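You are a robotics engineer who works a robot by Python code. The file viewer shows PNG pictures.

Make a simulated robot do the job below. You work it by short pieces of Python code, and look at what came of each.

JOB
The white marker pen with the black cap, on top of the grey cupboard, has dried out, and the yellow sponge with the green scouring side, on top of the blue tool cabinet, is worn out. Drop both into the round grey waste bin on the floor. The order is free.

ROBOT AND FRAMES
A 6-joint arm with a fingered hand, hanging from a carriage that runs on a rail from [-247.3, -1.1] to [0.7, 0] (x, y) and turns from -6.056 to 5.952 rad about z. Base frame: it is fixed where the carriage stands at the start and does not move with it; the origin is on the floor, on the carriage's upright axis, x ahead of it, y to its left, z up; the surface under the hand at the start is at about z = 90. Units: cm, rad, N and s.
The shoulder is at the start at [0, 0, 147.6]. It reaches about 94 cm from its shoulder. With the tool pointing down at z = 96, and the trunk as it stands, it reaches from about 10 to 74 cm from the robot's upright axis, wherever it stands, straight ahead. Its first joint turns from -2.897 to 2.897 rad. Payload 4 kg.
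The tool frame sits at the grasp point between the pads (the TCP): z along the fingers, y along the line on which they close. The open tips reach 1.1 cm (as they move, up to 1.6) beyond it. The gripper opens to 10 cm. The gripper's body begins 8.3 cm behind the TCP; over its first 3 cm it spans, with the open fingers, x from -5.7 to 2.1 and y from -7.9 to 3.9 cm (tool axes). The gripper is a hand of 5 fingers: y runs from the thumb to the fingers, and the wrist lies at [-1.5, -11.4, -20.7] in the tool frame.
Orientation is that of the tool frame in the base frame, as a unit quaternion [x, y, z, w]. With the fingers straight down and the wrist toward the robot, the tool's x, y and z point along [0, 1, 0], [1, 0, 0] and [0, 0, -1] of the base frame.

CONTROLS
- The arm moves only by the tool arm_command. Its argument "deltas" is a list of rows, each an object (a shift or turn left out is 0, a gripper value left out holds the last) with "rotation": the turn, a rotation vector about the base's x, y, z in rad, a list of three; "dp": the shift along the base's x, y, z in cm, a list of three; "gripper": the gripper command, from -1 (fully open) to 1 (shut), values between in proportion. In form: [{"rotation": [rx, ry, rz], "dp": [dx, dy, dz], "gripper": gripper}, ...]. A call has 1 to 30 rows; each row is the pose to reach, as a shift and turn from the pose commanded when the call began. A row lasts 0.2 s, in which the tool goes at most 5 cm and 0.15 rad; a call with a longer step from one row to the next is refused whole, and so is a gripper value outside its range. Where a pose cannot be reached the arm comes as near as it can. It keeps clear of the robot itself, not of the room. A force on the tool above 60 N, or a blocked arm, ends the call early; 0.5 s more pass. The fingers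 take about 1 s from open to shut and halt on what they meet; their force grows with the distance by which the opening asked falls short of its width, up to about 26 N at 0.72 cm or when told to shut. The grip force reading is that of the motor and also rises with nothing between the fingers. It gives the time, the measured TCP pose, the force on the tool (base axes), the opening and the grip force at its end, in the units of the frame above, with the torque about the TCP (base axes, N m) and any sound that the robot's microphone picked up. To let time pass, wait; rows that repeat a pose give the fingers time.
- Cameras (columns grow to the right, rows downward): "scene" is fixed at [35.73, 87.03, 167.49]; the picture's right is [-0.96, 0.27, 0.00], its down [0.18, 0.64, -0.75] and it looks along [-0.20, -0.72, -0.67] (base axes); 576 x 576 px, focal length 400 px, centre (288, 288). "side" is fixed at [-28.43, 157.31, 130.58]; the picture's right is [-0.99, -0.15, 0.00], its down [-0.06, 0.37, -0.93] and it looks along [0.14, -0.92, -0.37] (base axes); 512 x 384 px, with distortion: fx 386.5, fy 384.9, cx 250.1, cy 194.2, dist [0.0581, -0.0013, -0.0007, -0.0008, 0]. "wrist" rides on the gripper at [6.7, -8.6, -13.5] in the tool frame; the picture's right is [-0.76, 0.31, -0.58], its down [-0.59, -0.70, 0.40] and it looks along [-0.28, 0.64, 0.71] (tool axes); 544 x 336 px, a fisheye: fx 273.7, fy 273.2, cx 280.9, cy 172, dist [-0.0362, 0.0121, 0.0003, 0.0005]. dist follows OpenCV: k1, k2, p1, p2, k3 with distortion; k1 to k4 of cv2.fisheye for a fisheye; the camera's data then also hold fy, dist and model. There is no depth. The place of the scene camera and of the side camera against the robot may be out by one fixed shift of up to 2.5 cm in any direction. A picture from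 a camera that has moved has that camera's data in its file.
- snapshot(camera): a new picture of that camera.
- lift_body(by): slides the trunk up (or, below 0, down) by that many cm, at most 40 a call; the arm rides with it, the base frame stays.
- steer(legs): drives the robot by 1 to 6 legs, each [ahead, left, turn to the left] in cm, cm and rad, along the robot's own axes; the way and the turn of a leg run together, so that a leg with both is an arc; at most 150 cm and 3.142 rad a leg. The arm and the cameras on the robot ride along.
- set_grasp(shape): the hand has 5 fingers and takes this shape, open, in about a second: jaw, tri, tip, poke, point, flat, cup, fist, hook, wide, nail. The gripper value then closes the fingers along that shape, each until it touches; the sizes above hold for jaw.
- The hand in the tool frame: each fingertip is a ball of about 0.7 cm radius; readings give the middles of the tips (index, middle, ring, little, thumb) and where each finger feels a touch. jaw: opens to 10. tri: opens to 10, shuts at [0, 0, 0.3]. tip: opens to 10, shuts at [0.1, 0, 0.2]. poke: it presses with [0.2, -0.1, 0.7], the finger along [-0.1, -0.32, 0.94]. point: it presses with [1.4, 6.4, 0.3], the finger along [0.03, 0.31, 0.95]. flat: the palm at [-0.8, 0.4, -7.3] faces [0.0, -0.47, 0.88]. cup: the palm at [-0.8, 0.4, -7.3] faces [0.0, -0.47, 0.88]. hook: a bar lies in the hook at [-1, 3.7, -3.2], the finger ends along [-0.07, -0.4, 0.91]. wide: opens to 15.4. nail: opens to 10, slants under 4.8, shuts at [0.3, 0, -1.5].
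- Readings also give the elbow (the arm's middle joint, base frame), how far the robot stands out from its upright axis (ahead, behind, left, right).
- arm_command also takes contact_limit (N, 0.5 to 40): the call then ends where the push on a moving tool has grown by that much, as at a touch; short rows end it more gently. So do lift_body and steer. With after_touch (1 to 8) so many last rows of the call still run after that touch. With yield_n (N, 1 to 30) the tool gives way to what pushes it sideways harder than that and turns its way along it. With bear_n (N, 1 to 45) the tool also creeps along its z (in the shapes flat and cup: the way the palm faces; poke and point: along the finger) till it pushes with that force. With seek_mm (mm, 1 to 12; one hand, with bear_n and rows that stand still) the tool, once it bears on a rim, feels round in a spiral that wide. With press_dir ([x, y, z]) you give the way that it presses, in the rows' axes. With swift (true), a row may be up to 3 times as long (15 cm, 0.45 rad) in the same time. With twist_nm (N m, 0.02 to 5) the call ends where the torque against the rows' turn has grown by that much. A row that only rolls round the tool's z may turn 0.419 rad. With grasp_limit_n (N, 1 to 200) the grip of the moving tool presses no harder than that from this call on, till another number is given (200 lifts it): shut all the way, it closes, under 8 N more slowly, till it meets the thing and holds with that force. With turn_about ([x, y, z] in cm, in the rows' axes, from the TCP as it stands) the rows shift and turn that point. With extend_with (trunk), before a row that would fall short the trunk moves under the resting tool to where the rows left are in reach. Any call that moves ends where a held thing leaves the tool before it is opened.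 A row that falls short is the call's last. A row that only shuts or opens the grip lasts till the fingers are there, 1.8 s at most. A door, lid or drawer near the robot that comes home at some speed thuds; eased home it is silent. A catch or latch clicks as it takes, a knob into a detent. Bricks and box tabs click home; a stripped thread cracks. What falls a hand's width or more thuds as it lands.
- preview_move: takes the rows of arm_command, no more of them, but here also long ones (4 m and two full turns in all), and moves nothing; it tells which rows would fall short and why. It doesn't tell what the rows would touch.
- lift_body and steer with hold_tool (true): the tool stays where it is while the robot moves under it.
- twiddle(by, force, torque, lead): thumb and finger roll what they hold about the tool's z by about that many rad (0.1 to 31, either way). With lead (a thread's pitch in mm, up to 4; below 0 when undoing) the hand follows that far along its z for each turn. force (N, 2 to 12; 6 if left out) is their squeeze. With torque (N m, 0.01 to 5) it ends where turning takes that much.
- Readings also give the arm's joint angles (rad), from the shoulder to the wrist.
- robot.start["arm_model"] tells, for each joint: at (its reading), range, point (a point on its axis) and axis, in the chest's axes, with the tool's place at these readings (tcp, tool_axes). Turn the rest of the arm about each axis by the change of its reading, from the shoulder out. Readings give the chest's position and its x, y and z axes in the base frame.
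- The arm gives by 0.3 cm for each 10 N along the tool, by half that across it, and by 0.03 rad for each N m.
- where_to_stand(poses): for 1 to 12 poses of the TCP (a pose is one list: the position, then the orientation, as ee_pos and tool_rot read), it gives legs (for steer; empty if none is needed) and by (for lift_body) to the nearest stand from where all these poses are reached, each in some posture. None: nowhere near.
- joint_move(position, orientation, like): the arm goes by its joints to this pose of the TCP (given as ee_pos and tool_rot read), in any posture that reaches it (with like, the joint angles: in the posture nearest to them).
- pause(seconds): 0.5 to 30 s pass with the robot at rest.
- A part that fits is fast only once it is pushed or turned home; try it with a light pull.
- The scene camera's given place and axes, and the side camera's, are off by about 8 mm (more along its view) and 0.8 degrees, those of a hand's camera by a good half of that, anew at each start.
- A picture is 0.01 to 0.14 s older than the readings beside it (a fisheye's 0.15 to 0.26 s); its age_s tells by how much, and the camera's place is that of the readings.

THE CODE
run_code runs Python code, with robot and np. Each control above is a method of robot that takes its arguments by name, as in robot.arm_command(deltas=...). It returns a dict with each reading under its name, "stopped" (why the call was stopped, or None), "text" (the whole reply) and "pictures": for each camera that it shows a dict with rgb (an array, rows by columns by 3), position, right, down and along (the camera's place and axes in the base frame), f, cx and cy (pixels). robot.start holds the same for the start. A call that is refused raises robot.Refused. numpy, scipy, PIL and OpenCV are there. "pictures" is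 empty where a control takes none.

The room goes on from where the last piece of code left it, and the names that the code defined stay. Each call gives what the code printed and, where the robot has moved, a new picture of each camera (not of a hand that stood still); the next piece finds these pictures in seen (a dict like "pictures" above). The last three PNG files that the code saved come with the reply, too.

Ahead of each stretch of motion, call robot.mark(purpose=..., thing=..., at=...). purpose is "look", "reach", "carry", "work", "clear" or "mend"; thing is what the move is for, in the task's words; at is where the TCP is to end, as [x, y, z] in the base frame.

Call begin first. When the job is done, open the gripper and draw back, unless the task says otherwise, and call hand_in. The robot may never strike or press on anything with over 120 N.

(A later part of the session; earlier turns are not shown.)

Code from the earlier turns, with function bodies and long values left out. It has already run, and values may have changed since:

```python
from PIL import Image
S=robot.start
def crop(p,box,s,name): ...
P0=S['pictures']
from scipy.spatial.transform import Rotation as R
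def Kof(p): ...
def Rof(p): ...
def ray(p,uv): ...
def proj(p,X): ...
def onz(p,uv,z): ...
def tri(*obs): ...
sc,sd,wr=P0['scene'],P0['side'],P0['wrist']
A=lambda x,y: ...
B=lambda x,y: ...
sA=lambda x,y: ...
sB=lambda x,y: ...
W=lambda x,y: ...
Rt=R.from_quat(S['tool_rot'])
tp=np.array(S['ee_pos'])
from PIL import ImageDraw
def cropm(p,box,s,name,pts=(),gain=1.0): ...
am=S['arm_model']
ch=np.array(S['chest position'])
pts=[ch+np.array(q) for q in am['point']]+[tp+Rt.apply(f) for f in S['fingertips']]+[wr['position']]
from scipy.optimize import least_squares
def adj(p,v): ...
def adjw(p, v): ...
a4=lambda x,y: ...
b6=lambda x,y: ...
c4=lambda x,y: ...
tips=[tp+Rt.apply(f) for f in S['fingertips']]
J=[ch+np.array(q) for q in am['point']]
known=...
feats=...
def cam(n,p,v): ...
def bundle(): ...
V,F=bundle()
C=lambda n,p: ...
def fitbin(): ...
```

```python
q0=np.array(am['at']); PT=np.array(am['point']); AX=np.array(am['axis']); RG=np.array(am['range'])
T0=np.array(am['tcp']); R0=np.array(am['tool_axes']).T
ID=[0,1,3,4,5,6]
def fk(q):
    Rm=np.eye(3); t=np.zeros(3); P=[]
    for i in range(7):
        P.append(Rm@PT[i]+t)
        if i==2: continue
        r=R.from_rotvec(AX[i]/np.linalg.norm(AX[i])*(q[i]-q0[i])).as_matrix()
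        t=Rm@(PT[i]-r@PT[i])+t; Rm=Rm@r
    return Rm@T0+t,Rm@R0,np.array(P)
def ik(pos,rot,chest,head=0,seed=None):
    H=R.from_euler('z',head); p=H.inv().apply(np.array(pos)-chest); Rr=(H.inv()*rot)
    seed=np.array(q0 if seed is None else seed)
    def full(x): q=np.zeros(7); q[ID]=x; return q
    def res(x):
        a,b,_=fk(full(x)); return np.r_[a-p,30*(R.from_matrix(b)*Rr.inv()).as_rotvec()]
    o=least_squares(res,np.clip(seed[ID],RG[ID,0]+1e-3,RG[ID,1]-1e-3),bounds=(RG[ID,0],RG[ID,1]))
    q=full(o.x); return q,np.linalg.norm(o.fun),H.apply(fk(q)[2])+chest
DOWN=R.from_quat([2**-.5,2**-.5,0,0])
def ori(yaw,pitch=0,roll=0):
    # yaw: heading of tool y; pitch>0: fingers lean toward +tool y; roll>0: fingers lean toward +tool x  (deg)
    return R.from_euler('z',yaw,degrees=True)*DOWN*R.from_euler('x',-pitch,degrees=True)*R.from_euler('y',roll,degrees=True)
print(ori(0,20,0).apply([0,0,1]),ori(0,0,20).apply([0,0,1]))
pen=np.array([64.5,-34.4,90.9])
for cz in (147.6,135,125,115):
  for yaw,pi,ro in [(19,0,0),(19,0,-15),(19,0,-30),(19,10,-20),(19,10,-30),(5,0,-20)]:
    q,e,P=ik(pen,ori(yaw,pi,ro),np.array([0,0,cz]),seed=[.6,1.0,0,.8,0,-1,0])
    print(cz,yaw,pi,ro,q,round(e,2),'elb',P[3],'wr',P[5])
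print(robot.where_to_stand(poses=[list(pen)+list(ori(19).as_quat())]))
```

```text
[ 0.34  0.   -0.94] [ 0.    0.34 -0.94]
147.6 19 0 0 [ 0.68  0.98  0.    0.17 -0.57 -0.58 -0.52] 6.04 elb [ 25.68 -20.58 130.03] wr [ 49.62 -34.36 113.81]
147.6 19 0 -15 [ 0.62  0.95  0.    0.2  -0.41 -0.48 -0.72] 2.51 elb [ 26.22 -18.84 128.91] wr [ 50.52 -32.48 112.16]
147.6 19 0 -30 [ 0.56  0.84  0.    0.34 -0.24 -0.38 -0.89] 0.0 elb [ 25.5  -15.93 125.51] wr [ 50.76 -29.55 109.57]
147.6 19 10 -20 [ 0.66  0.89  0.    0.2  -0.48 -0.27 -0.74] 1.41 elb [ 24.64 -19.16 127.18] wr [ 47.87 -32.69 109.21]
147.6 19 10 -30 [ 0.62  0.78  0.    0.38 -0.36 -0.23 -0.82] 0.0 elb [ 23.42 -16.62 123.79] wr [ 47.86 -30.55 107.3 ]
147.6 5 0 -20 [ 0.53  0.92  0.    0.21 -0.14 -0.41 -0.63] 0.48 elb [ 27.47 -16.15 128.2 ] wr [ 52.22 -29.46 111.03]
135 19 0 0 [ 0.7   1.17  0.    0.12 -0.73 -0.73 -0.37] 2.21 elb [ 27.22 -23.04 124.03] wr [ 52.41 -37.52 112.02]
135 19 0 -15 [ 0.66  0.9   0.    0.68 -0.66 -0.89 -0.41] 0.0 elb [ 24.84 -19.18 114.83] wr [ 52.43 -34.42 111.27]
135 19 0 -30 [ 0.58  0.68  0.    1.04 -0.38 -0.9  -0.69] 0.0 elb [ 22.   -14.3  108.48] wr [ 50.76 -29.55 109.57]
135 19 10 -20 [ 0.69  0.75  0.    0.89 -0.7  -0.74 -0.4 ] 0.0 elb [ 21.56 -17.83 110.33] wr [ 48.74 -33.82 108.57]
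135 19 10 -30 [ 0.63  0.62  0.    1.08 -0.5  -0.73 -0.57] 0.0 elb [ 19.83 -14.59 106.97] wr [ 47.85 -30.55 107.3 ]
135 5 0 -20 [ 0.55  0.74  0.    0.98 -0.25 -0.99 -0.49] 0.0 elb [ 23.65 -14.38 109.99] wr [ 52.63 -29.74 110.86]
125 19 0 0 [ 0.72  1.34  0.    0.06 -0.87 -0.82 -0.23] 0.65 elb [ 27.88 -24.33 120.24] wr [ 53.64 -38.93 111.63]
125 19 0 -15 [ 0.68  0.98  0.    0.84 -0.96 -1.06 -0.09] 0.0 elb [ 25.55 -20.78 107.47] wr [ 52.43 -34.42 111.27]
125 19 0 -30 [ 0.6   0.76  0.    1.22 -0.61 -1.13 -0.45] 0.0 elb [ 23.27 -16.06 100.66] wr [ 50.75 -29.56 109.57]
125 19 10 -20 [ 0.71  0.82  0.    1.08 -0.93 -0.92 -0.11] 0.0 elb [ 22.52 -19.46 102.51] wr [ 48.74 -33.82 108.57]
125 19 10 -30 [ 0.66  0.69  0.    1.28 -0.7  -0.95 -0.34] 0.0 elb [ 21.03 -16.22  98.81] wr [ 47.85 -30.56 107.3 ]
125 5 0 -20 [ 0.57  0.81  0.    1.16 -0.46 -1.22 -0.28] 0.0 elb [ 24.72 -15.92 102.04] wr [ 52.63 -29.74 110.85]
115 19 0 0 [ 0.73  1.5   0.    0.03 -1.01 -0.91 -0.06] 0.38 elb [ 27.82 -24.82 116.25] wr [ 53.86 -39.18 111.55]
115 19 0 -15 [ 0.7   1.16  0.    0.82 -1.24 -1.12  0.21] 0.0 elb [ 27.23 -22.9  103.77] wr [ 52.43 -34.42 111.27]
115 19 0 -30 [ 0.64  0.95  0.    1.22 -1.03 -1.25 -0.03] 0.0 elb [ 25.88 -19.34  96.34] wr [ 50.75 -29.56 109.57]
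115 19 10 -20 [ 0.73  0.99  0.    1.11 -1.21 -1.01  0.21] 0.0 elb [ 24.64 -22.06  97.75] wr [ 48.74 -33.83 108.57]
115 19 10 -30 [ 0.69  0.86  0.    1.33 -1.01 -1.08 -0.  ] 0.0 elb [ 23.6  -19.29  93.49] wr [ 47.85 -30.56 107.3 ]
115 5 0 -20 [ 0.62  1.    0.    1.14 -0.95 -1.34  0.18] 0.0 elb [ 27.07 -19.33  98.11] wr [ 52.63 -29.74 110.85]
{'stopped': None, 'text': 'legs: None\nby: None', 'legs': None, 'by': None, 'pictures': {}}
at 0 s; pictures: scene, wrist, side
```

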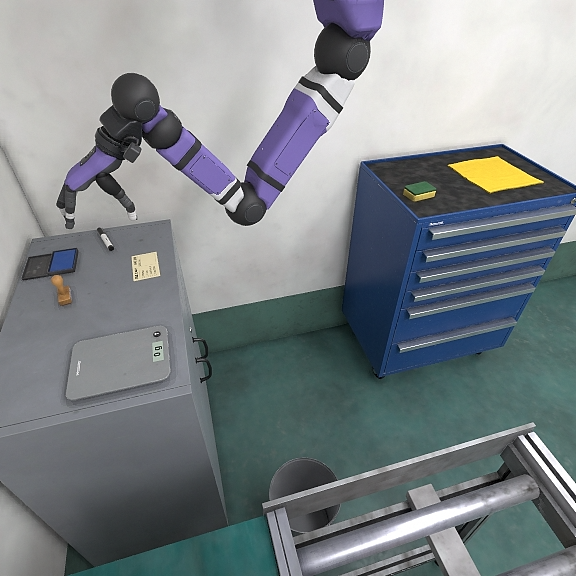

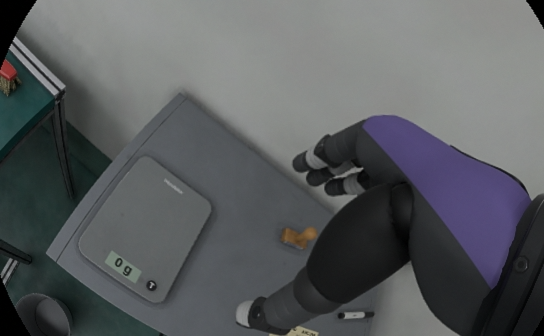

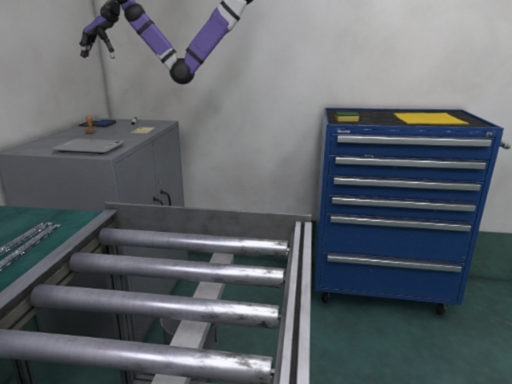

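```python
from scipy.interpolate import CubicSpline, PchipInterpolator
for cz in (135,132,129,126):
  for yaw,pi,ro in [(19,0,-8),(19,0,-12),(15,0,-10)]:
    q,e,P=ik(pen,ori(yaw,pi,ro),np.array([0,0,cz]),seed=[.6,1.0,0,.8,0,-1,0])
    print(cz,yaw,pi,ro,q,round(e,2),'elb',P[3],'wr',P[5])
print('bin')
for z in (24,28,32):
  for yaw,pi in [(67,0),(67,10),(45,0)]:
    q,e,P=ik([15.6,37,z],ori(yaw,pi,0),np.array([0,0,106]),seed=[-1.1,0,0,1,0,-.5,0]); print(z,yaw,pi,q,round(e,2),'elb',P[3],'wr',P[5])
print('sponge')
for cx in (0,-10):
 for cz in (164,155,147):
  for yaw,pi,ro in [(280.5,0,0),(280.5,0,-10),(100.5,0,0)]:
    q,e,P=ik([-43.5,-23.6,98],ori(yaw,pi,ro),np.array([cx,0,cz]),head=np.pi,seed=[-.3,0.3,0,1.5,0,-1,0]); print(cx,cz,yaw,ro,q,round(e,2),'elb',P[3],'wr',P[5])
```

```text
135 19 0 -8 [ 0.68  1.12  0.    0.23 -0.66 -0.75 -0.45] 0.0 elb [ 27.23 -21.98 122.07] wr [ 53.25 -36.79 111.6 ]
135 19 0 -12 [ 0.67  0.96  0.    0.55 -0.69 -0.85 -0.4 ] 0.0 elb [ 25.59 -20.24 116.91] wr [ 52.78 -35.43 111.45]
135 15 0 -10 [ 0.66  0.96  0.    0.57 -0.66 -0.87 -0.33] 0.0 elb [ 25.61 -20.04 116.72] wr [ 52.92 -35.3  111.54]
132 19 0 -8 [ 0.69  1.06  0.    0.44 -0.78 -0.87 -0.3 ] 0.0 elb [ 26.44 -21.81 117.27] wr [ 53.25 -36.79 111.6 ]
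132 19 0 -12 [ 0.68  0.97  0.    0.65 -0.78 -0.93 -0.29] 0.0 elb [ 25.45 -20.47 113.97] wr [ 52.78 -35.43 111.45]
132 15 0 -10 [ 0.67  0.96  0.    0.66 -0.75 -0.94 -0.23] 0.0 elb [ 25.48 -20.28 113.8 ] wr [ 52.92 -35.3  111.54]
129 19 0 -8 [ 0.7   1.07  0.    0.53 -0.87 -0.93 -0.19] 0.0 elb [ 26.35 -22.07 114.5 ] wr [ 53.24 -36.79 111.6 ]
129 19 0 -12 [ 0.68  0.99  0.    0.7  -0.86 -0.98 -0.2 ] 0.0 elb [ 25.57 -20.88 111.63] wr [ 52.78 -35.43 111.45]
129 15 0 -10 [ 0.68  0.98  0.    0.72 -0.84 -1.   -0.13] 0.0 elb [ 25.61 -20.7  111.47] wr [ 52.92 -35.3  111.54]
126 19 0 -8 [ 0.7   1.1   0.    0.57 -0.96 -0.97 -0.1 ] 0.0 elb [ 26.48 -22.48 112.4 ] wr [ 53.24 -36.79 111.6 ]
126 19 0 -12 [ 0.69  1.02  0.    0.74 -0.95 -1.02 -0.1 ] 0.0 elb [ 25.85 -21.41 109.72] wr [ 52.78 -35.43 111.45]
126 15 0 -10 [ 0.69  1.01  0.    0.75 -0.93 -1.04 -0.04] 0.0 elb [ 25.9  -21.24 109.57] wr [ 52.92 -35.3  111.54]
bin
24 67 0 [-1.11  0.08  0.    0.76 -0.04 -0.2  -0.04] 0.0 elb [ 3.02  6.11 69.32] wr [12.51 25.9  44.69]
24 67 10 [-1.1   0.06  0.    0.67 -0.05  0.08 -0.05] 0.0 elb [ 2.79  5.46 69.2 ] wr [11.17 22.76 42.39]
24 45 0 [-1.36  0.12  0.    0.7   0.34 -0.24  0.4 ] 0.0 elb [ 1.66  7.9  69.58] wr [ 8.58 27.87 44.69]
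28 67 0 [-1.11 -0.03  0.    1.06 -0.04 -0.38 -0.03] 0.0 elb [ 1.15  2.33 68.79] wr [12.51 25.9  48.69]
28 67 10 [-1.1  -0.07  0.    1.01 -0.05 -0.12 -0.04] 0.0 elb [ 0.48  0.94 68.71] wr [11.17 22.76 46.39]
28 45 0 [-1.37 -0.    0.    1.02  0.37 -0.43  0.33] 0.0 elb [ 0.71  3.51 68.87] wr [ 8.58 27.87 48.69]
32 67 0 [-1.11 -0.1   0.    1.28 -0.04 -0.53 -0.03] 0.0 elb [-0.04 -0.07 68.7 ] wr [12.51 25.9  52.69]
32 67 10 [-1.1  -0.16  0.    1.25 -0.05 -0.28 -0.03] 0.0 elb [-0.94 -1.83 68.75] wr [11.17 22.76 50.39]
32 45 0 [-1.38 -0.08  0.    1.25  0.41 -0.57  0.26] 0.0 elb [ 0.16  0.87 68.71] wr [ 8.58 27.87 52.69]
sponge
0 164 280.5 0 [-0.12  0.63  0.    0.43 -1.03 -0.79 -0.77] 0.0 elb [-24.62  -3.08 136.14] wr [-47.05 -12.65 118.7 ]
0 164 280.5 -10 [-0.12  0.42  0.    0.82 -1.05 -0.79 -0.76] 0.0 elb [-18.42  -2.19 131.64] wr [-43.49 -11.99 118.64]
0 164 100.5 0 [-0.83  0.83  0.    0.03  1.01 -0.99  1.38] 2.43 elb [-20.14 -22.22 141.81] wr [-38.34 -32.45 120.11]
0 155 280.5 0 [-0.1   0.57  0.    0.86 -1.47 -0.92 -0.23] 0.22 elb [-23.08  -2.41 125.79] wr [-47.16 -12.73 118.53]
0 155 280.5 -10 [-0.1   0.41  0.    1.15 -1.42 -0.9  -0.29] 0.0 elb [-18.28  -1.77 122.53] wr [-43.49 -11.98 118.64]
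0 155 100.5 0 [-0.86  0.9   0.    0.15  1.42 -1.08  0.96] 0.0 elb [-20.51 -23.84 134.93] wr [-39.94 -34.56 118.69]
0 147 280.5 0 [-0.13  0.8   0.    0.57 -1.47 -0.92 -0.23] 5.73 elb [-29.05  -3.74 123.89] wr [-52.43 -14.58 115.24]
0 147 280.5 -10 [-0.14  0.42  0.    1.32 -1.47 -0.92 -0.12] 4.83 elb [-18.36  -2.55 114.63] wr [-43.09 -13.81 115.25]
0 147 100.5 0 [-0.84  1.05  0.    0.03  1.47 -1.09  0.88] 3.69 elb [-22.74 -25.3  131.7 ] wr [-42.58 -35.73 116.29]
-10 164 280.5 0 [-0.14  0.26  0.    1.06 -1.29 -0.9  -0.41] 0.0 elb [-22.98  -1.77 129.07] wr [-47.05 -12.64 118.69]
-10 164 280.5 -10 [-0.14  0.12  0.    1.27 -1.17 -0.85 -0.57] 0.0 elb [-17.94  -1.12 127.57] wr [-43.49 -11.99 118.64]
-10 164 100.5 0 [-1.03  0.64  0.    0.33  1.39 -1.15  1.15] 0.0 elb [-23.11 -21.63 136.58] wr [-39.94 -34.56 118.69]
-10 155 280.5 0 [-0.17  0.23  0.    1.34 -1.47 -0.93 -0.09] 3.94 elb [-22.05  -2.11 119.76] wr [-46.12 -14.19 116.04]
-10 155 280.5 -10 [-0.14  0.12  0.    1.55 -1.47 -0.92 -0.16] 1.53 elb [-18.21  -1.19 118.63] wr [-42.86 -12.61 117.64]
-10 155 100.5 0 [-1.02  0.89  0.    0.03  1.47 -1.16  1.09] 4.09 elb [-26.35 -26.55 134.52] wr [-42.58 -38.07 115.98]
-10 147 280.5 0 [-0.22  0.17  0.    1.61 -1.47 -0.94  0.07] 9.29 elb [-19.58  -2.19 111.01] wr [-43.2  -15.56 112.59]
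-10 147 280.5 -10 [-0.2   0.08  0.    1.79 -1.47 -0.94 -0.  ] 6.44 elb [-16.54  -1.33 110.3 ] wr [-40.23 -14.06 114.26]
-10 147 100.5 0 [-0.97  0.96  0.    0.03  1.47 -1.17  1.02] 9.4 elb [-28.4  -26.96 128.93] wr [-45.91 -38.82 111.83]
at 0 s; pictures: none, as the robot has not moved
```

```python
last=dict(S); cmd={'p':np.array(S['ee_pos'],float),'r':R.from_quat(S['tool_rot']),'g':-1.0}
def show(r,keys=('stopped','time_s','ee_pos','tool_rot','ft_force','opening','finger_force','fingertips','joint angles','elbow','chest position','robot x, y, heading')):
    print('\n'.join(l for l in r['text'].split('\n')))
def sync(r):
    global last
    last=r; cmd['p']=np.array(r['ee_pos'],float); cmd['r']=R.from_quat(r['tool_rot'])
def path(wps,vmax=4.0,wmax=0.12,nmin=3,start=None):
    """wps: list of (pos,rot,grip). Returns absolute samples along a smooth path with eased ends."""
    p0,r0,g0=start or (cmd['p'],cmd['r'],cmd['g'])
    Y=[np.r_[p0,0,0,0,g0]]+[np.r_[p,(r*r0.inv()).as_rotvec(),g] for p,r,g in wps]; Y=np.array(Y)
    d=np.maximum(np.linalg.norm(np.diff(Y[:,:3],axis=0),axis=1)/vmax,np.linalg.norm(np.diff(Y[:,3:6],axis=0),axis=1)/wmax)+1e-3
    s=np.r_[0,np.cumsum(d)]
    f=CubicSpline(s,Y[:,:6],bc_type='natural') if len(s)>2 else (lambda t:Y[0,:6]+np.outer(np.atleast_1d(t)/s[-1],Y[1,:6]-Y[0,:6]))
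    fg=PchipInterpolator(s,Y[:,6])
    n=max(nmin,int(np.ceil(s[-1]))+2)
    while True:
        k=np.arange(n)+.5; v=np.minimum(1,np.minimum(k,n-k)/2.5); t=np.cumsum(v)/v.sum()*s[-1]
        Z=f(t); out=[(z[:3],R.from_rotvec(z[3:6])*r0,float(np.clip(fg(tt),-1,1))) for z,tt in zip(Z,t)]
        ps=[p0]+[o[0] for o in out]; rs=[r0]+[o[1] for o in out]
        if max(np.linalg.norm(a-b) for a,b in zip(ps,ps[1:]))<=min(4.9,vmax*1.1) and max((a*b.inv()).magnitude() for a,b in zip(rs,rs[1:]))<=min(.147,wmax*1.1): return out
        n+=1
def rows(sm): return [{'dp':[round(float(x),3) for x in p-cmd['p']],'rotation':[round(float(x),4) for x in (r*cmd['r'].inv()).as_rotvec()],'gripper':round(g,3)} for p,r,g in sm]
def check(sm,chest=None,head=None,seed=None,every=2):
    chest=np.array(last['chest position'] if chest is None else chest,float)
    if head is None: a=last['chest axes'][0]; head=np.arctan2(a[1],a[0])
    q=np.array(last['joint angles'] if seed is None else seed)
    for i,(p,r,g) in enumerate(sm):
        qn,e,P=ik(p,r,chest,head,q); dq=np.abs(qn-q).max(); q=qn
        if i%every==0 or i==len(sm)-1 or e>.1: print(i,p.round(1),q[ID],'dq %.2f err %.2f'%(dq,e),'elb',P[3].round(0),'wr',P[5].round(0))
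    return q
def go(sm,**kw):
    r=robot.arm_command(deltas=rows(sm),**kw); global last
    cmd['g']=sm[-1][2]
    if r['stopped'] is None and np.linalg.norm(np.array(r['ee_pos'])-sm[-1][0])<1.0: last=r; cmd['p']=np.array(sm[-1][0]); cmd['r']=sm[-1][1]
    else: sync(r)
    show(r); return r
Rpen=ori(19,0,-12)
sm=path([(np.array([64.0,-33.8,112.5]),Rpen,0.0)])
check(sm); print(robot.preview_move(deltas=rows(sm))['text'])
```

```text
0 [ 53.   12.7 124.3] [-0.21  0.59  2.03 -0.3  -2.    0.44] dq 0.03 err 0.00 elb [ 23.   5. 119.] wr [ 42.  11. 145.]
2 [ 54.5   6.7 122.8] [-0.1   0.55  2.02 -0.15 -1.93  0.16] dq 0.18 err 0.00 elb [ 22.   2. 118.] wr [ 43.   5. 143.]
4 [ 56.2  -0.8 120.9] [ 0.03  0.54  1.96  0.1  -1.84 -0.24] dq 0.21 err 0.00 elb [ 22.  -1. 118.] wr [ 45.  -2. 142.]
6 [ 58.   -8.3 119. ] [ 0.13  0.57  1.84  0.48 -1.78 -0.75] dq 0.27 err 0.00 elb [ 23.  -3. 118.] wr [ 46. -10. 140.]
8 [ 59.8 -15.8 117.1] [ 0.2   0.7   1.59  1.11 -1.73 -1.51] dq 0.44 err 0.00 elb [ 26.  -5. 122.] wr [ 48. -17. 138.]
9 [ 60.6 -19.6 116.1] [ 0.25  0.81  1.41  1.47 -1.74 -1.94] dq 0.43 err 0.92 elb [ 29.  -7. 125.] wr [ 49. -20. 137.]
10 [ 61.5 -23.3 115.2] [ 0.3   0.85  1.35  1.47 -1.76 -2.02] dq 0.08 err 2.99 elb [ 29.  -9. 126.] wr [ 49. -23. 138.]
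11 [ 62.4 -27.  114.2] [ 0.35  0.88  1.29  1.47 -1.78 -2.1 ] dq 0.08 err 5.22 elb [ 29. -11. 127.] wr [ 49. -26. 138.]
12 [ 63.3 -30.8 113.3] [ 0.39  0.91  1.24  1.47 -1.79 -2.17] dq 0.08 err 7.58 elb [ 29. -12. 128.] wr [ 48. -28. 139.]
13 [ 63.8 -33.  112.7] [ 0.42  0.92  1.21  1.47 -1.79 -2.22] dq 0.04 err 9.06 elb [ 29. -13. 128.] wr [ 48. -30. 139.]
14 [ 64.  -33.8 112.5] [ 0.43  0.93  1.2   1.47 -1.8  -2.23] dq 0.01 err 9.56 elb [ 29. -13. 128.] wr [ 48. -30. 139.]
would fall short: row 8, 9, 10, 11, 12, 13, 14, 15 (row 8: the arm would meet the robot's body; short by 0.5 cm and 0.0 rad; another posture of the arm reaches the last pose; with extend_with the robot looks for a place from which the rows are in reach)
fingertips at the last pose, as now bent (base frame): [[69.0, -31.4, 112.3], [69.8, -33.0, 112.3], [70.3, -34.5, 113.0], [70.2, -35.6, 115.4], [58.5, -35.7, 112.2]]
at 0 s; pictures: scene, wrist, side
```

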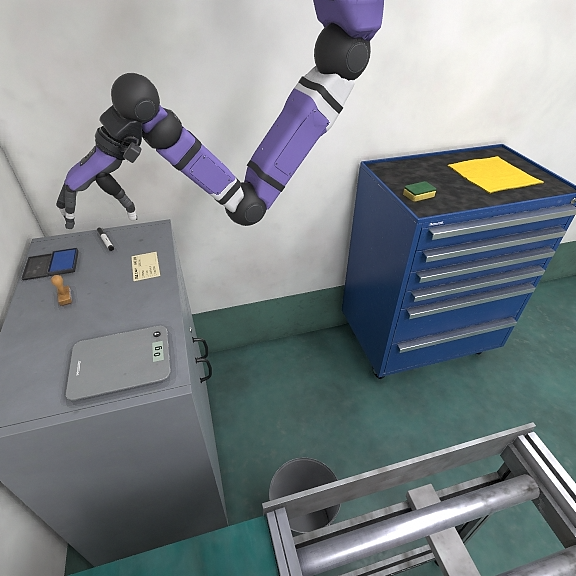

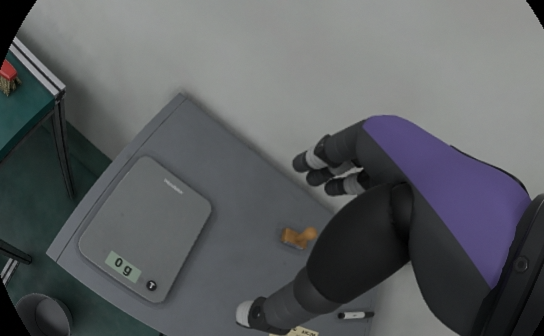

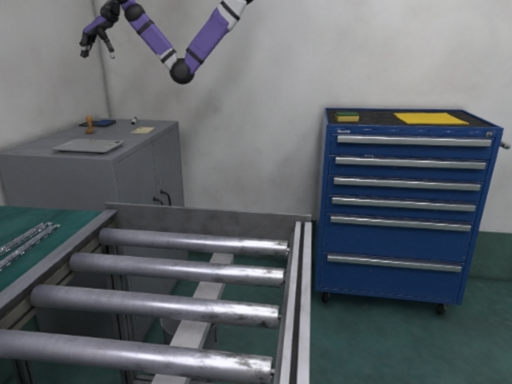

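```python
chest=np.array(S['chest position'])
goal=np.array([64.0,-33.8,112.5])
qg,e,P=ik(goal,Rpen,chest,seed=[.67,.96,0,.6,-.7,-.9,-.3]); print(qg,e)
for t in np.linspace(0,1,11):
    a,b,P=fk(q0+(qg-q0)*t); print(round(t,1),a+chest,'z',b[:,2],'y',b[:,1],'elb',P[3]+chest)
```

```text
[ 0.69  0.99  0.    0.79 -0.99 -1.04 -0.05] 2.379013267093683e-10
0.0 [ 52.84  13.46 124.5 ] z [ 0.  0. -1.] y [1. 0. 0.] elb [ 23.17   5.28 118.87]
0.1 [ 57.1    9.27 123.72] z [ 0.01 -0.07 -1.  ] y [1.   0.01 0.01] elb [ 24.68   3.29 119.85]
0.2 [ 60.74   4.66 122.77] z [ 0.02 -0.13 -0.99] y [1.   0.04 0.02] elb [ 25.98   1.06 120.87]
0.3 [ 63.71  -0.26 121.67] z [ 0.02 -0.18 -0.98] y [1.   0.07 0.01] elb [ 27.02  -1.38 121.94]
0.4 [ 65.95  -5.37 120.43] z [ 0.02 -0.22 -0.98] y [ 1.   0.1 -0. ] elb [ 27.78  -3.99 123.05]
0.5 [ 67.45 -10.56 119.08] z [ 0.02 -0.25 -0.97] y [ 0.99  0.14 -0.01] elb [ 28.23  -6.74 124.2 ]
0.6 [ 68.17 -15.72 117.67] z [ 0.02 -0.26 -0.96] y [ 0.98  0.17 -0.03] elb [ 28.37  -9.59 125.39]
0.7 [ 68.15 -20.72 116.23] z [ 0.02 -0.26 -0.96] y [ 0.98  0.21 -0.03] elb [ 28.17 -12.5  126.61]
0.8 [ 67.41 -25.46 114.84] z [ 0.03 -0.25 -0.97] y [ 0.97  0.25 -0.03] elb [ 27.62 -15.43 127.87]
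0.9 [ 66.   -29.85 113.57] z [ 0.05 -0.23 -0.97] y [ 0.96  0.29 -0.02] elb [ 26.73 -18.32 129.16]
1.0 [ 64.  -33.8 112.5] z [ 0.07 -0.2  -0.98] y [ 0.95  0.33 -0.  ] elb [ 25.49 -21.15 130.48]
at 0 s; pictures: none, as the robot has not moved
```

```python
print('back corner',onz(C('wrist',wr),W(362,186),89.8),onz(C('scene',sc),A(133,235),89.8))
robot.mark(purpose='reach',thing='white marker pen with the black cap',at=[64.5,-34.4,90.9])
r=robot.set_grasp(shape='tri'); print(r['fingertips'],r['opening'])
r=robot.joint_move(position=list(map(float,goal)),orientation=list(map(float,Rpen.as_quat())),like=list(map(float,qg))); sync(r); show(r)
```

```text
back corner [87.83 32.44 89.8 ] [ 87.85 -41.07  89.8 ]
[[0.88, 5.41, -0.04], [-0.96, 5.74, 0.33], [-2.31, -1.51, -3.44], [-3.5, -1.35, -4.1], [0.03, -5.79, 0.33]] 9.98
time_s: 3.8
ee_pos: [64.04, -33.88, 112.6]
tool_rot: [0.576, 0.811, -0.061, 0.084]
ft_force: [-0.2, -0.5, -0.1]
moment: [0.01, 0.01, -0.01]
opening: 9.98
finger_force: 0.0
shape: tri
fingertips: [[0.88, 5.41, -0.04], [-0.96, 5.74, 0.33], [-2.42, -1.67, -4.02], [-3.31, -1.6, -4.83], [0.03, -5.79, 0.33]]
joint angles: [0.693, 0.997, 0.0, 0.787, -0.997, -1.035, -0.052]
elbow: [25.57, -21.34, 130.19]
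trunk travel left (down, up): [-42.9, 17.1]
robot x, y, heading: [-0.32, 0.23, 0.005]
stands out: [71.0, 10.0, 10.0, 42.6]
chest position: [-0.02, -0.01, 147.6]
chest axes: [[1.0, 0.0, 0.0001], [0.0, 1.0, 0.0], [-0.0001, 0.0, 1.0]]
at 4 s; pictures: scene, wrist, side
```

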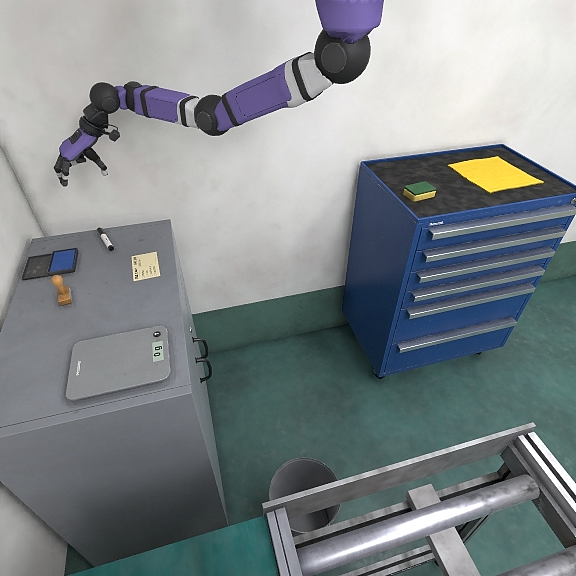

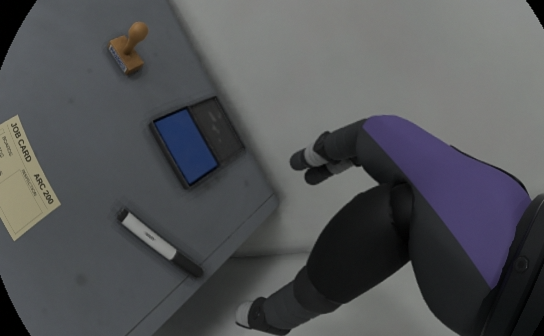

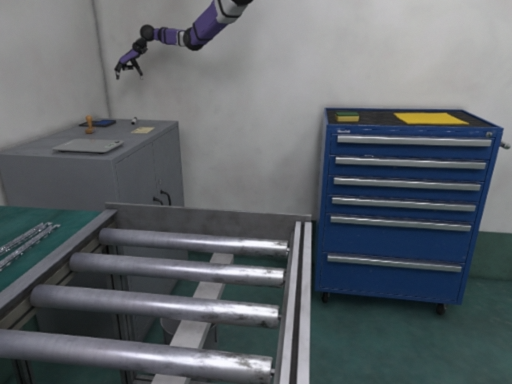

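```python
P1=dict(seen); r1=last
cropm(P1['wrist'],(0,0,300,336),4,'a.png',[],1.7)
cropm(P1['scene'],(40,60,260,260),5,'b.png',[],1.2)
cropm(P1['side'],(90,0,270,140),7,'c.png',[],1.5)
print({k:v for k,v in P1['wrist'].items() if k!='rgb'})
```

```text
{'position': array([ 52.79, -27.87, 124.14]), 'right': array([ 0.49, -0.49,  0.72]), 'down': array([-0.45, -0.85, -0.27]), 'along': array([ 0.74, -0.19, -0.64]), 'f': 273.7, 'cx': 280.9, 'cy': 172.0, 'fy': 273.2, 'dist': array([-0.04,  0.01,  0.  ,  0.  ]), 'model': 'fisheye', 'age_s': 0.214}
at 4 s; pictures: a.png, b.png, c.png
```

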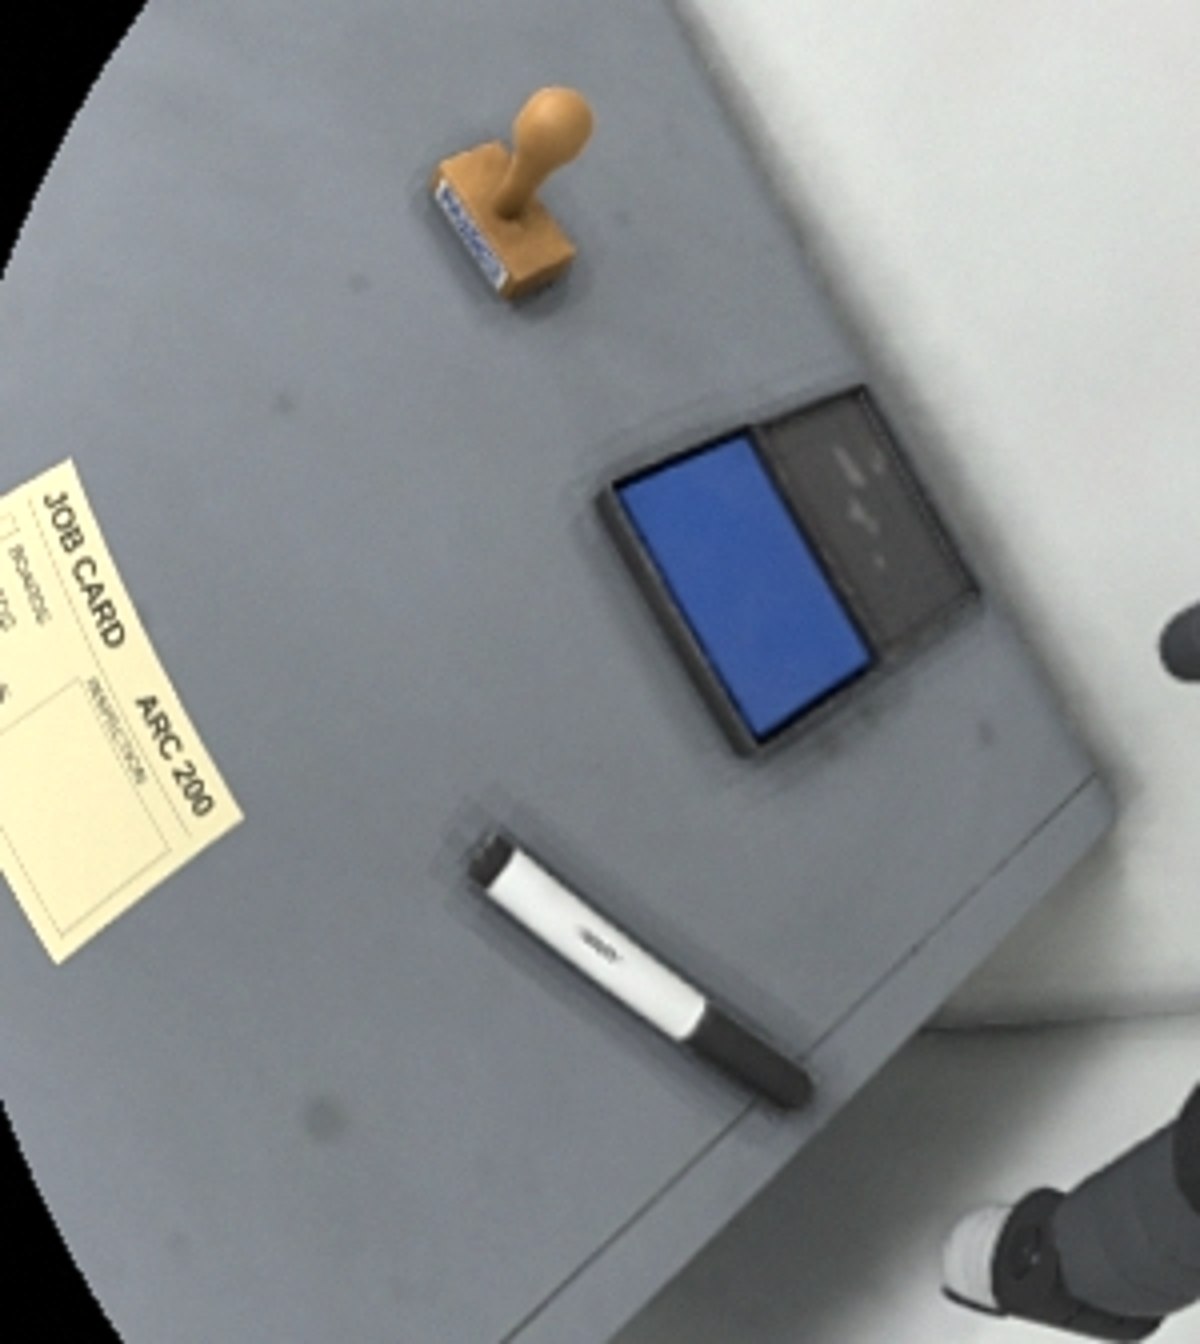

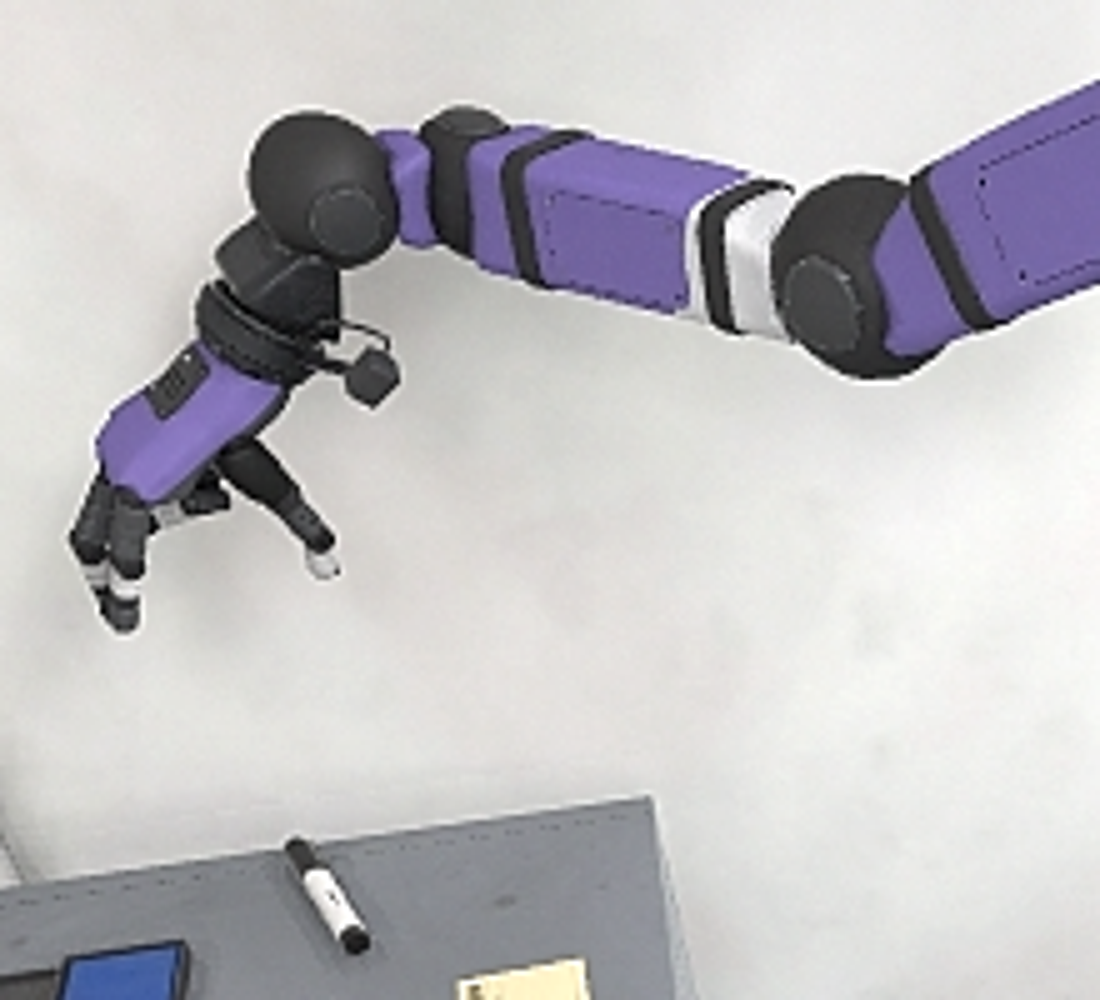

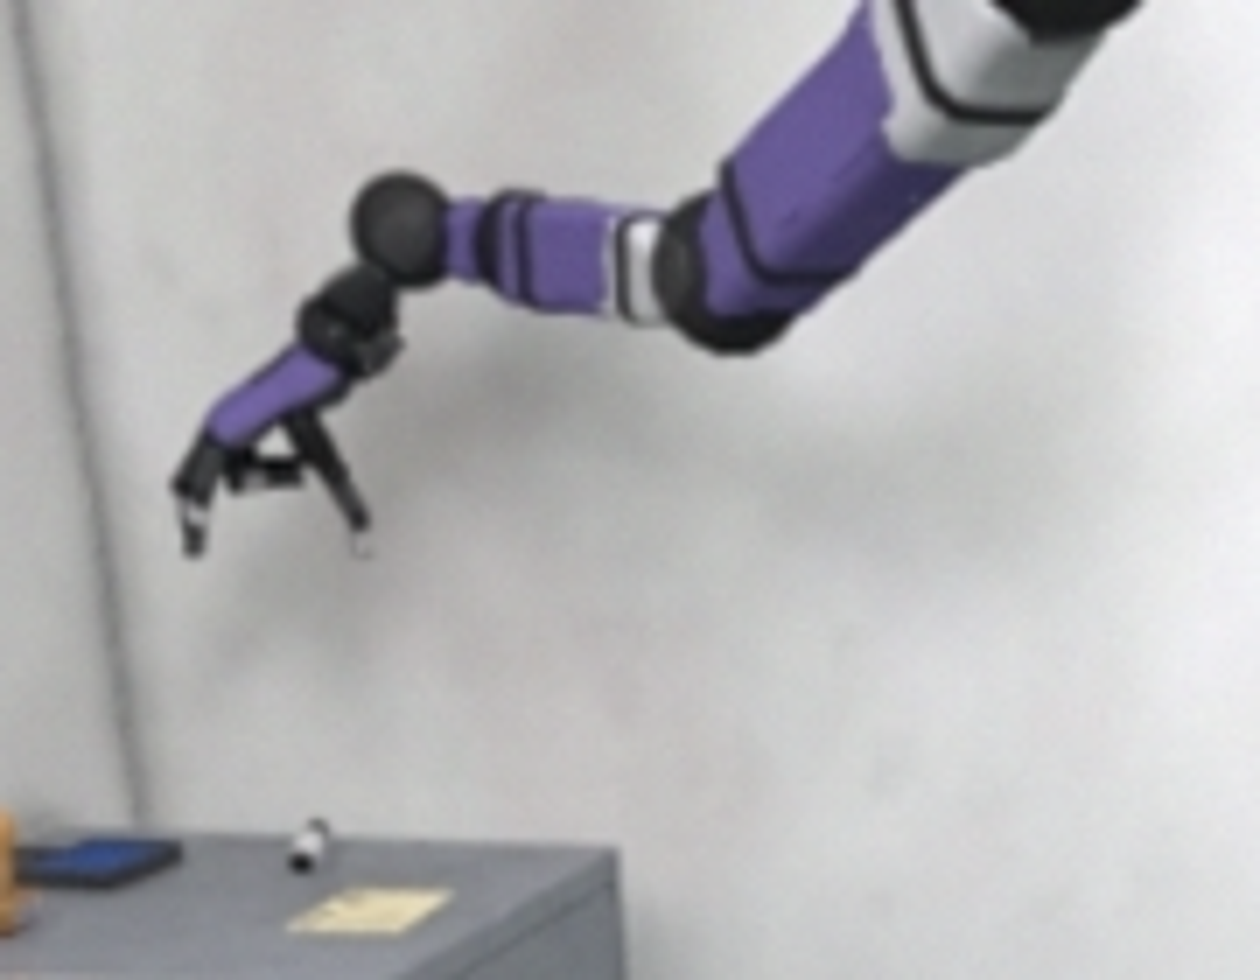

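```python
w1=P1['wrist']; d4=lambda x,y:(x/4,y/4); e5=lambda x,y:(40+x/5,60+y/5); f7=lambda x,y:(90+x/7,y/7)
feats['pen near'].append(('wrist',w1,d4(486,856))); feats['pen far'].append(('wrist',w1,d4(802,1094))); feats['stamp'].append(('wrist',w1,d4(553,126)))
feats['card1']=[('scene',sc,A(738,488)),('side',sd,sA(787,799)),('wrist',w1,d4(70,459))]
feats['card2']=[('scene',sc,A(728,337)),('side',sd,sA(826,763)),('wrist',w1,d4(244,817)),('wrist',wr,c4(1274,730))]
feats['card3']=[('scene',sc,A(879,310)),('side',sd,sA(930,762)),('wrist',w1,d4(58,964))]
feats['cup BF']=[('scene',sc,A(133,235)),('wrist',w1,d4(1114,820))]
feats['spot']=[('scene',sc,A(785,241)),('wrist',w1,d4(323,1118))]
feats['spot2']=[('scene',sc,A(573,497)),('wrist',w1,d4(283,403)),('wrist',wr,c4(1138,456))]
t1=[np.array(r1['ee_pos'])+R.from_quat(r1['tool_rot']).apply(f) for f in r1['fingertips']]
_,_,Pj=fk(np.array(r1['joint angles'])); Pj=Pj+r1['chest position']
known+=[('scene',sc,t1[4],e5(323,563),1),('scene',sc,t1[0],e5(124,618),1),('scene',sc,Pj[5],e5(324,190),1.2),('scene',sc,np.array(r1['elbow']),e5(868,277),1),
 ('side',sd,t1[4],f7(361,545),1),('side',sd,t1[0],f7(193,545),1),('side',sd,Pj[5],f7(405,229),1),('side',sd,np.array(r1['elbow']),f7(730,272),1)]
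V,F=bundle()
r=robot.lift_body(by=-15); sync(r); show(r)
```

```text
cost 54.442438963141655
[[ 0.508   0.4354 -1.5859 -0.0038  0.0012 -0.0052]
 [ 0.6953  1.0694 -0.1875 -0.0021 -0.0017  0.0067]
 [-0.2079 -0.1964  0.1727  0.0013  0.0023 -0.0086]]
pen near [ 62.38 -28.22  90.43] [0.16 0.17 0.28]
pen far [ 66.75 -40.75  90.73] [0.2  0.22 0.35]
cup FF [ 43.16 -42.45  89.44] [0.28 1.01 0.54]
cup NF [42.98 32.39 89.66] [0.19 0.21 0.3 ]
stamp [73.52 -7.88 96.43] [0.15 0.19 0.19]
T [49.37 14.52 91.67] [0.17 0.21 0.31]
conv1 [32.76 57.08 83.84] [0.23 0.3  0.46]
conv2 [-29.49  57.2   83.88] [0.44 0.36 0.5 ]
cab FL [-34.59  -8.68  96.77] [0.45 0.69 0.47]
cab BL [-34.53 -53.72  96.63] [0.52 1.14 0.57]
cab BR [-101.44  -53.56   96.67] [0.98 1.22 0.67]
sp FL [-39.29 -19.68  98.9 ] [0.52 0.84 0.52]
sp FR [-48.55 -21.49  98.65] [0.55 0.81 0.5 ]
sp BL [-38.56 -26.12  99.04] [0.5  0.86 0.5 ]
sp BR [-47.97 -27.77  98.93] [0.58 0.92 0.54]
sp FL bot [-39.5  -19.26  96.32] [0.53 0.85 0.54]
cloth FL [-68.61 -17.6   96.31] [0.7  0.85 0.56]
cloth FR [-93.28 -19.42  96.19] [0.86 0.88 0.59]
cloth BL [-67.1  -42.31  96.13] [0.72 1.07 0.6 ]
cloth BR [-91.56 -43.91  96.44] [0.9  1.13 0.65]
card1 [ 55.51 -10.41  89.63] [0.17 0.22 0.22]
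card2 [ 56.26 -23.22  89.75] [0.15 0.18 0.23]
card3 [ 48.64 -23.67  89.69] [0.17 0.18 0.29]
cup BF [ 88.33 -42.57  89.23] [0.34 0.25 0.37]
spot [ 53.26 -31.62  89.62] [0.16 0.18 0.36]
spot2 [ 63.73 -11.05  88.33] [0.19 0.23 0.3 ]
time_s: 6.2
ee_pos: [64.07, -33.88, 97.68]
tool_rot: [0.577, 0.81, -0.061, 0.084]
ft_force: [-0.1, 0.0, 1.3]
moment: [-0.03, -0.03, -0.01]
opening: 9.98
finger_force: 0.1
shape: tri
fingertips: [[0.88, 5.41, -0.04], [-0.96, 5.74, 0.33], [-2.42, -1.67, -4.02], [-3.31, -1.6, -4.83], [0.03, -5.79, 0.33]]
joint angles: [0.693, 0.995, 0.0, 0.791, -0.998, -1.038, -0.049]
elbow: [25.4, -21.07, 115.34]
trunk travel left (down, up): [-27.9, 32.1]
robot x, y, heading: [-0.32, 0.23, 0.005]
stands out: [71.0, 10.0, 10.0, 42.5]
chest position: [0.06, 0.06, 132.62]
chest axes: [[1.0, 0.0, 0.0], [0.0, 1.0, 0.0], [0.0, 0.0, 1.0]]
at 6 s; pictures: scene, wrist, side
```

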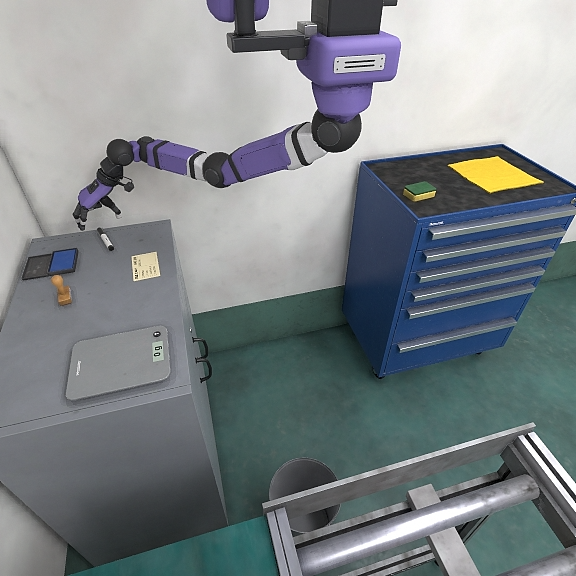

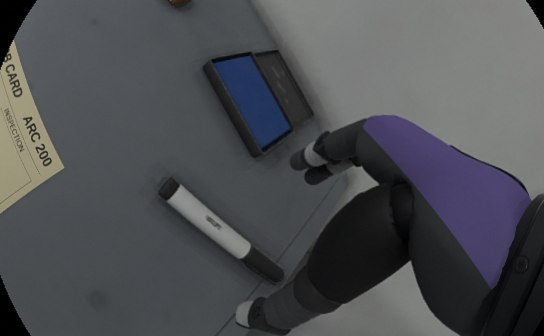

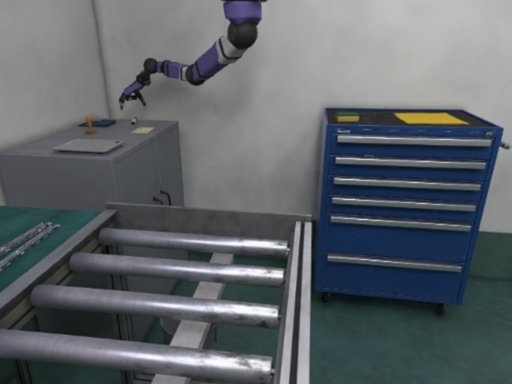

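```python
P2=dict(seen); w2=P2['wrist']; r2=last
cropm(w2,(30,30,350,336),4,'a.png',[],1.8)
```

```text
at 6 s; pictures: a.png
```

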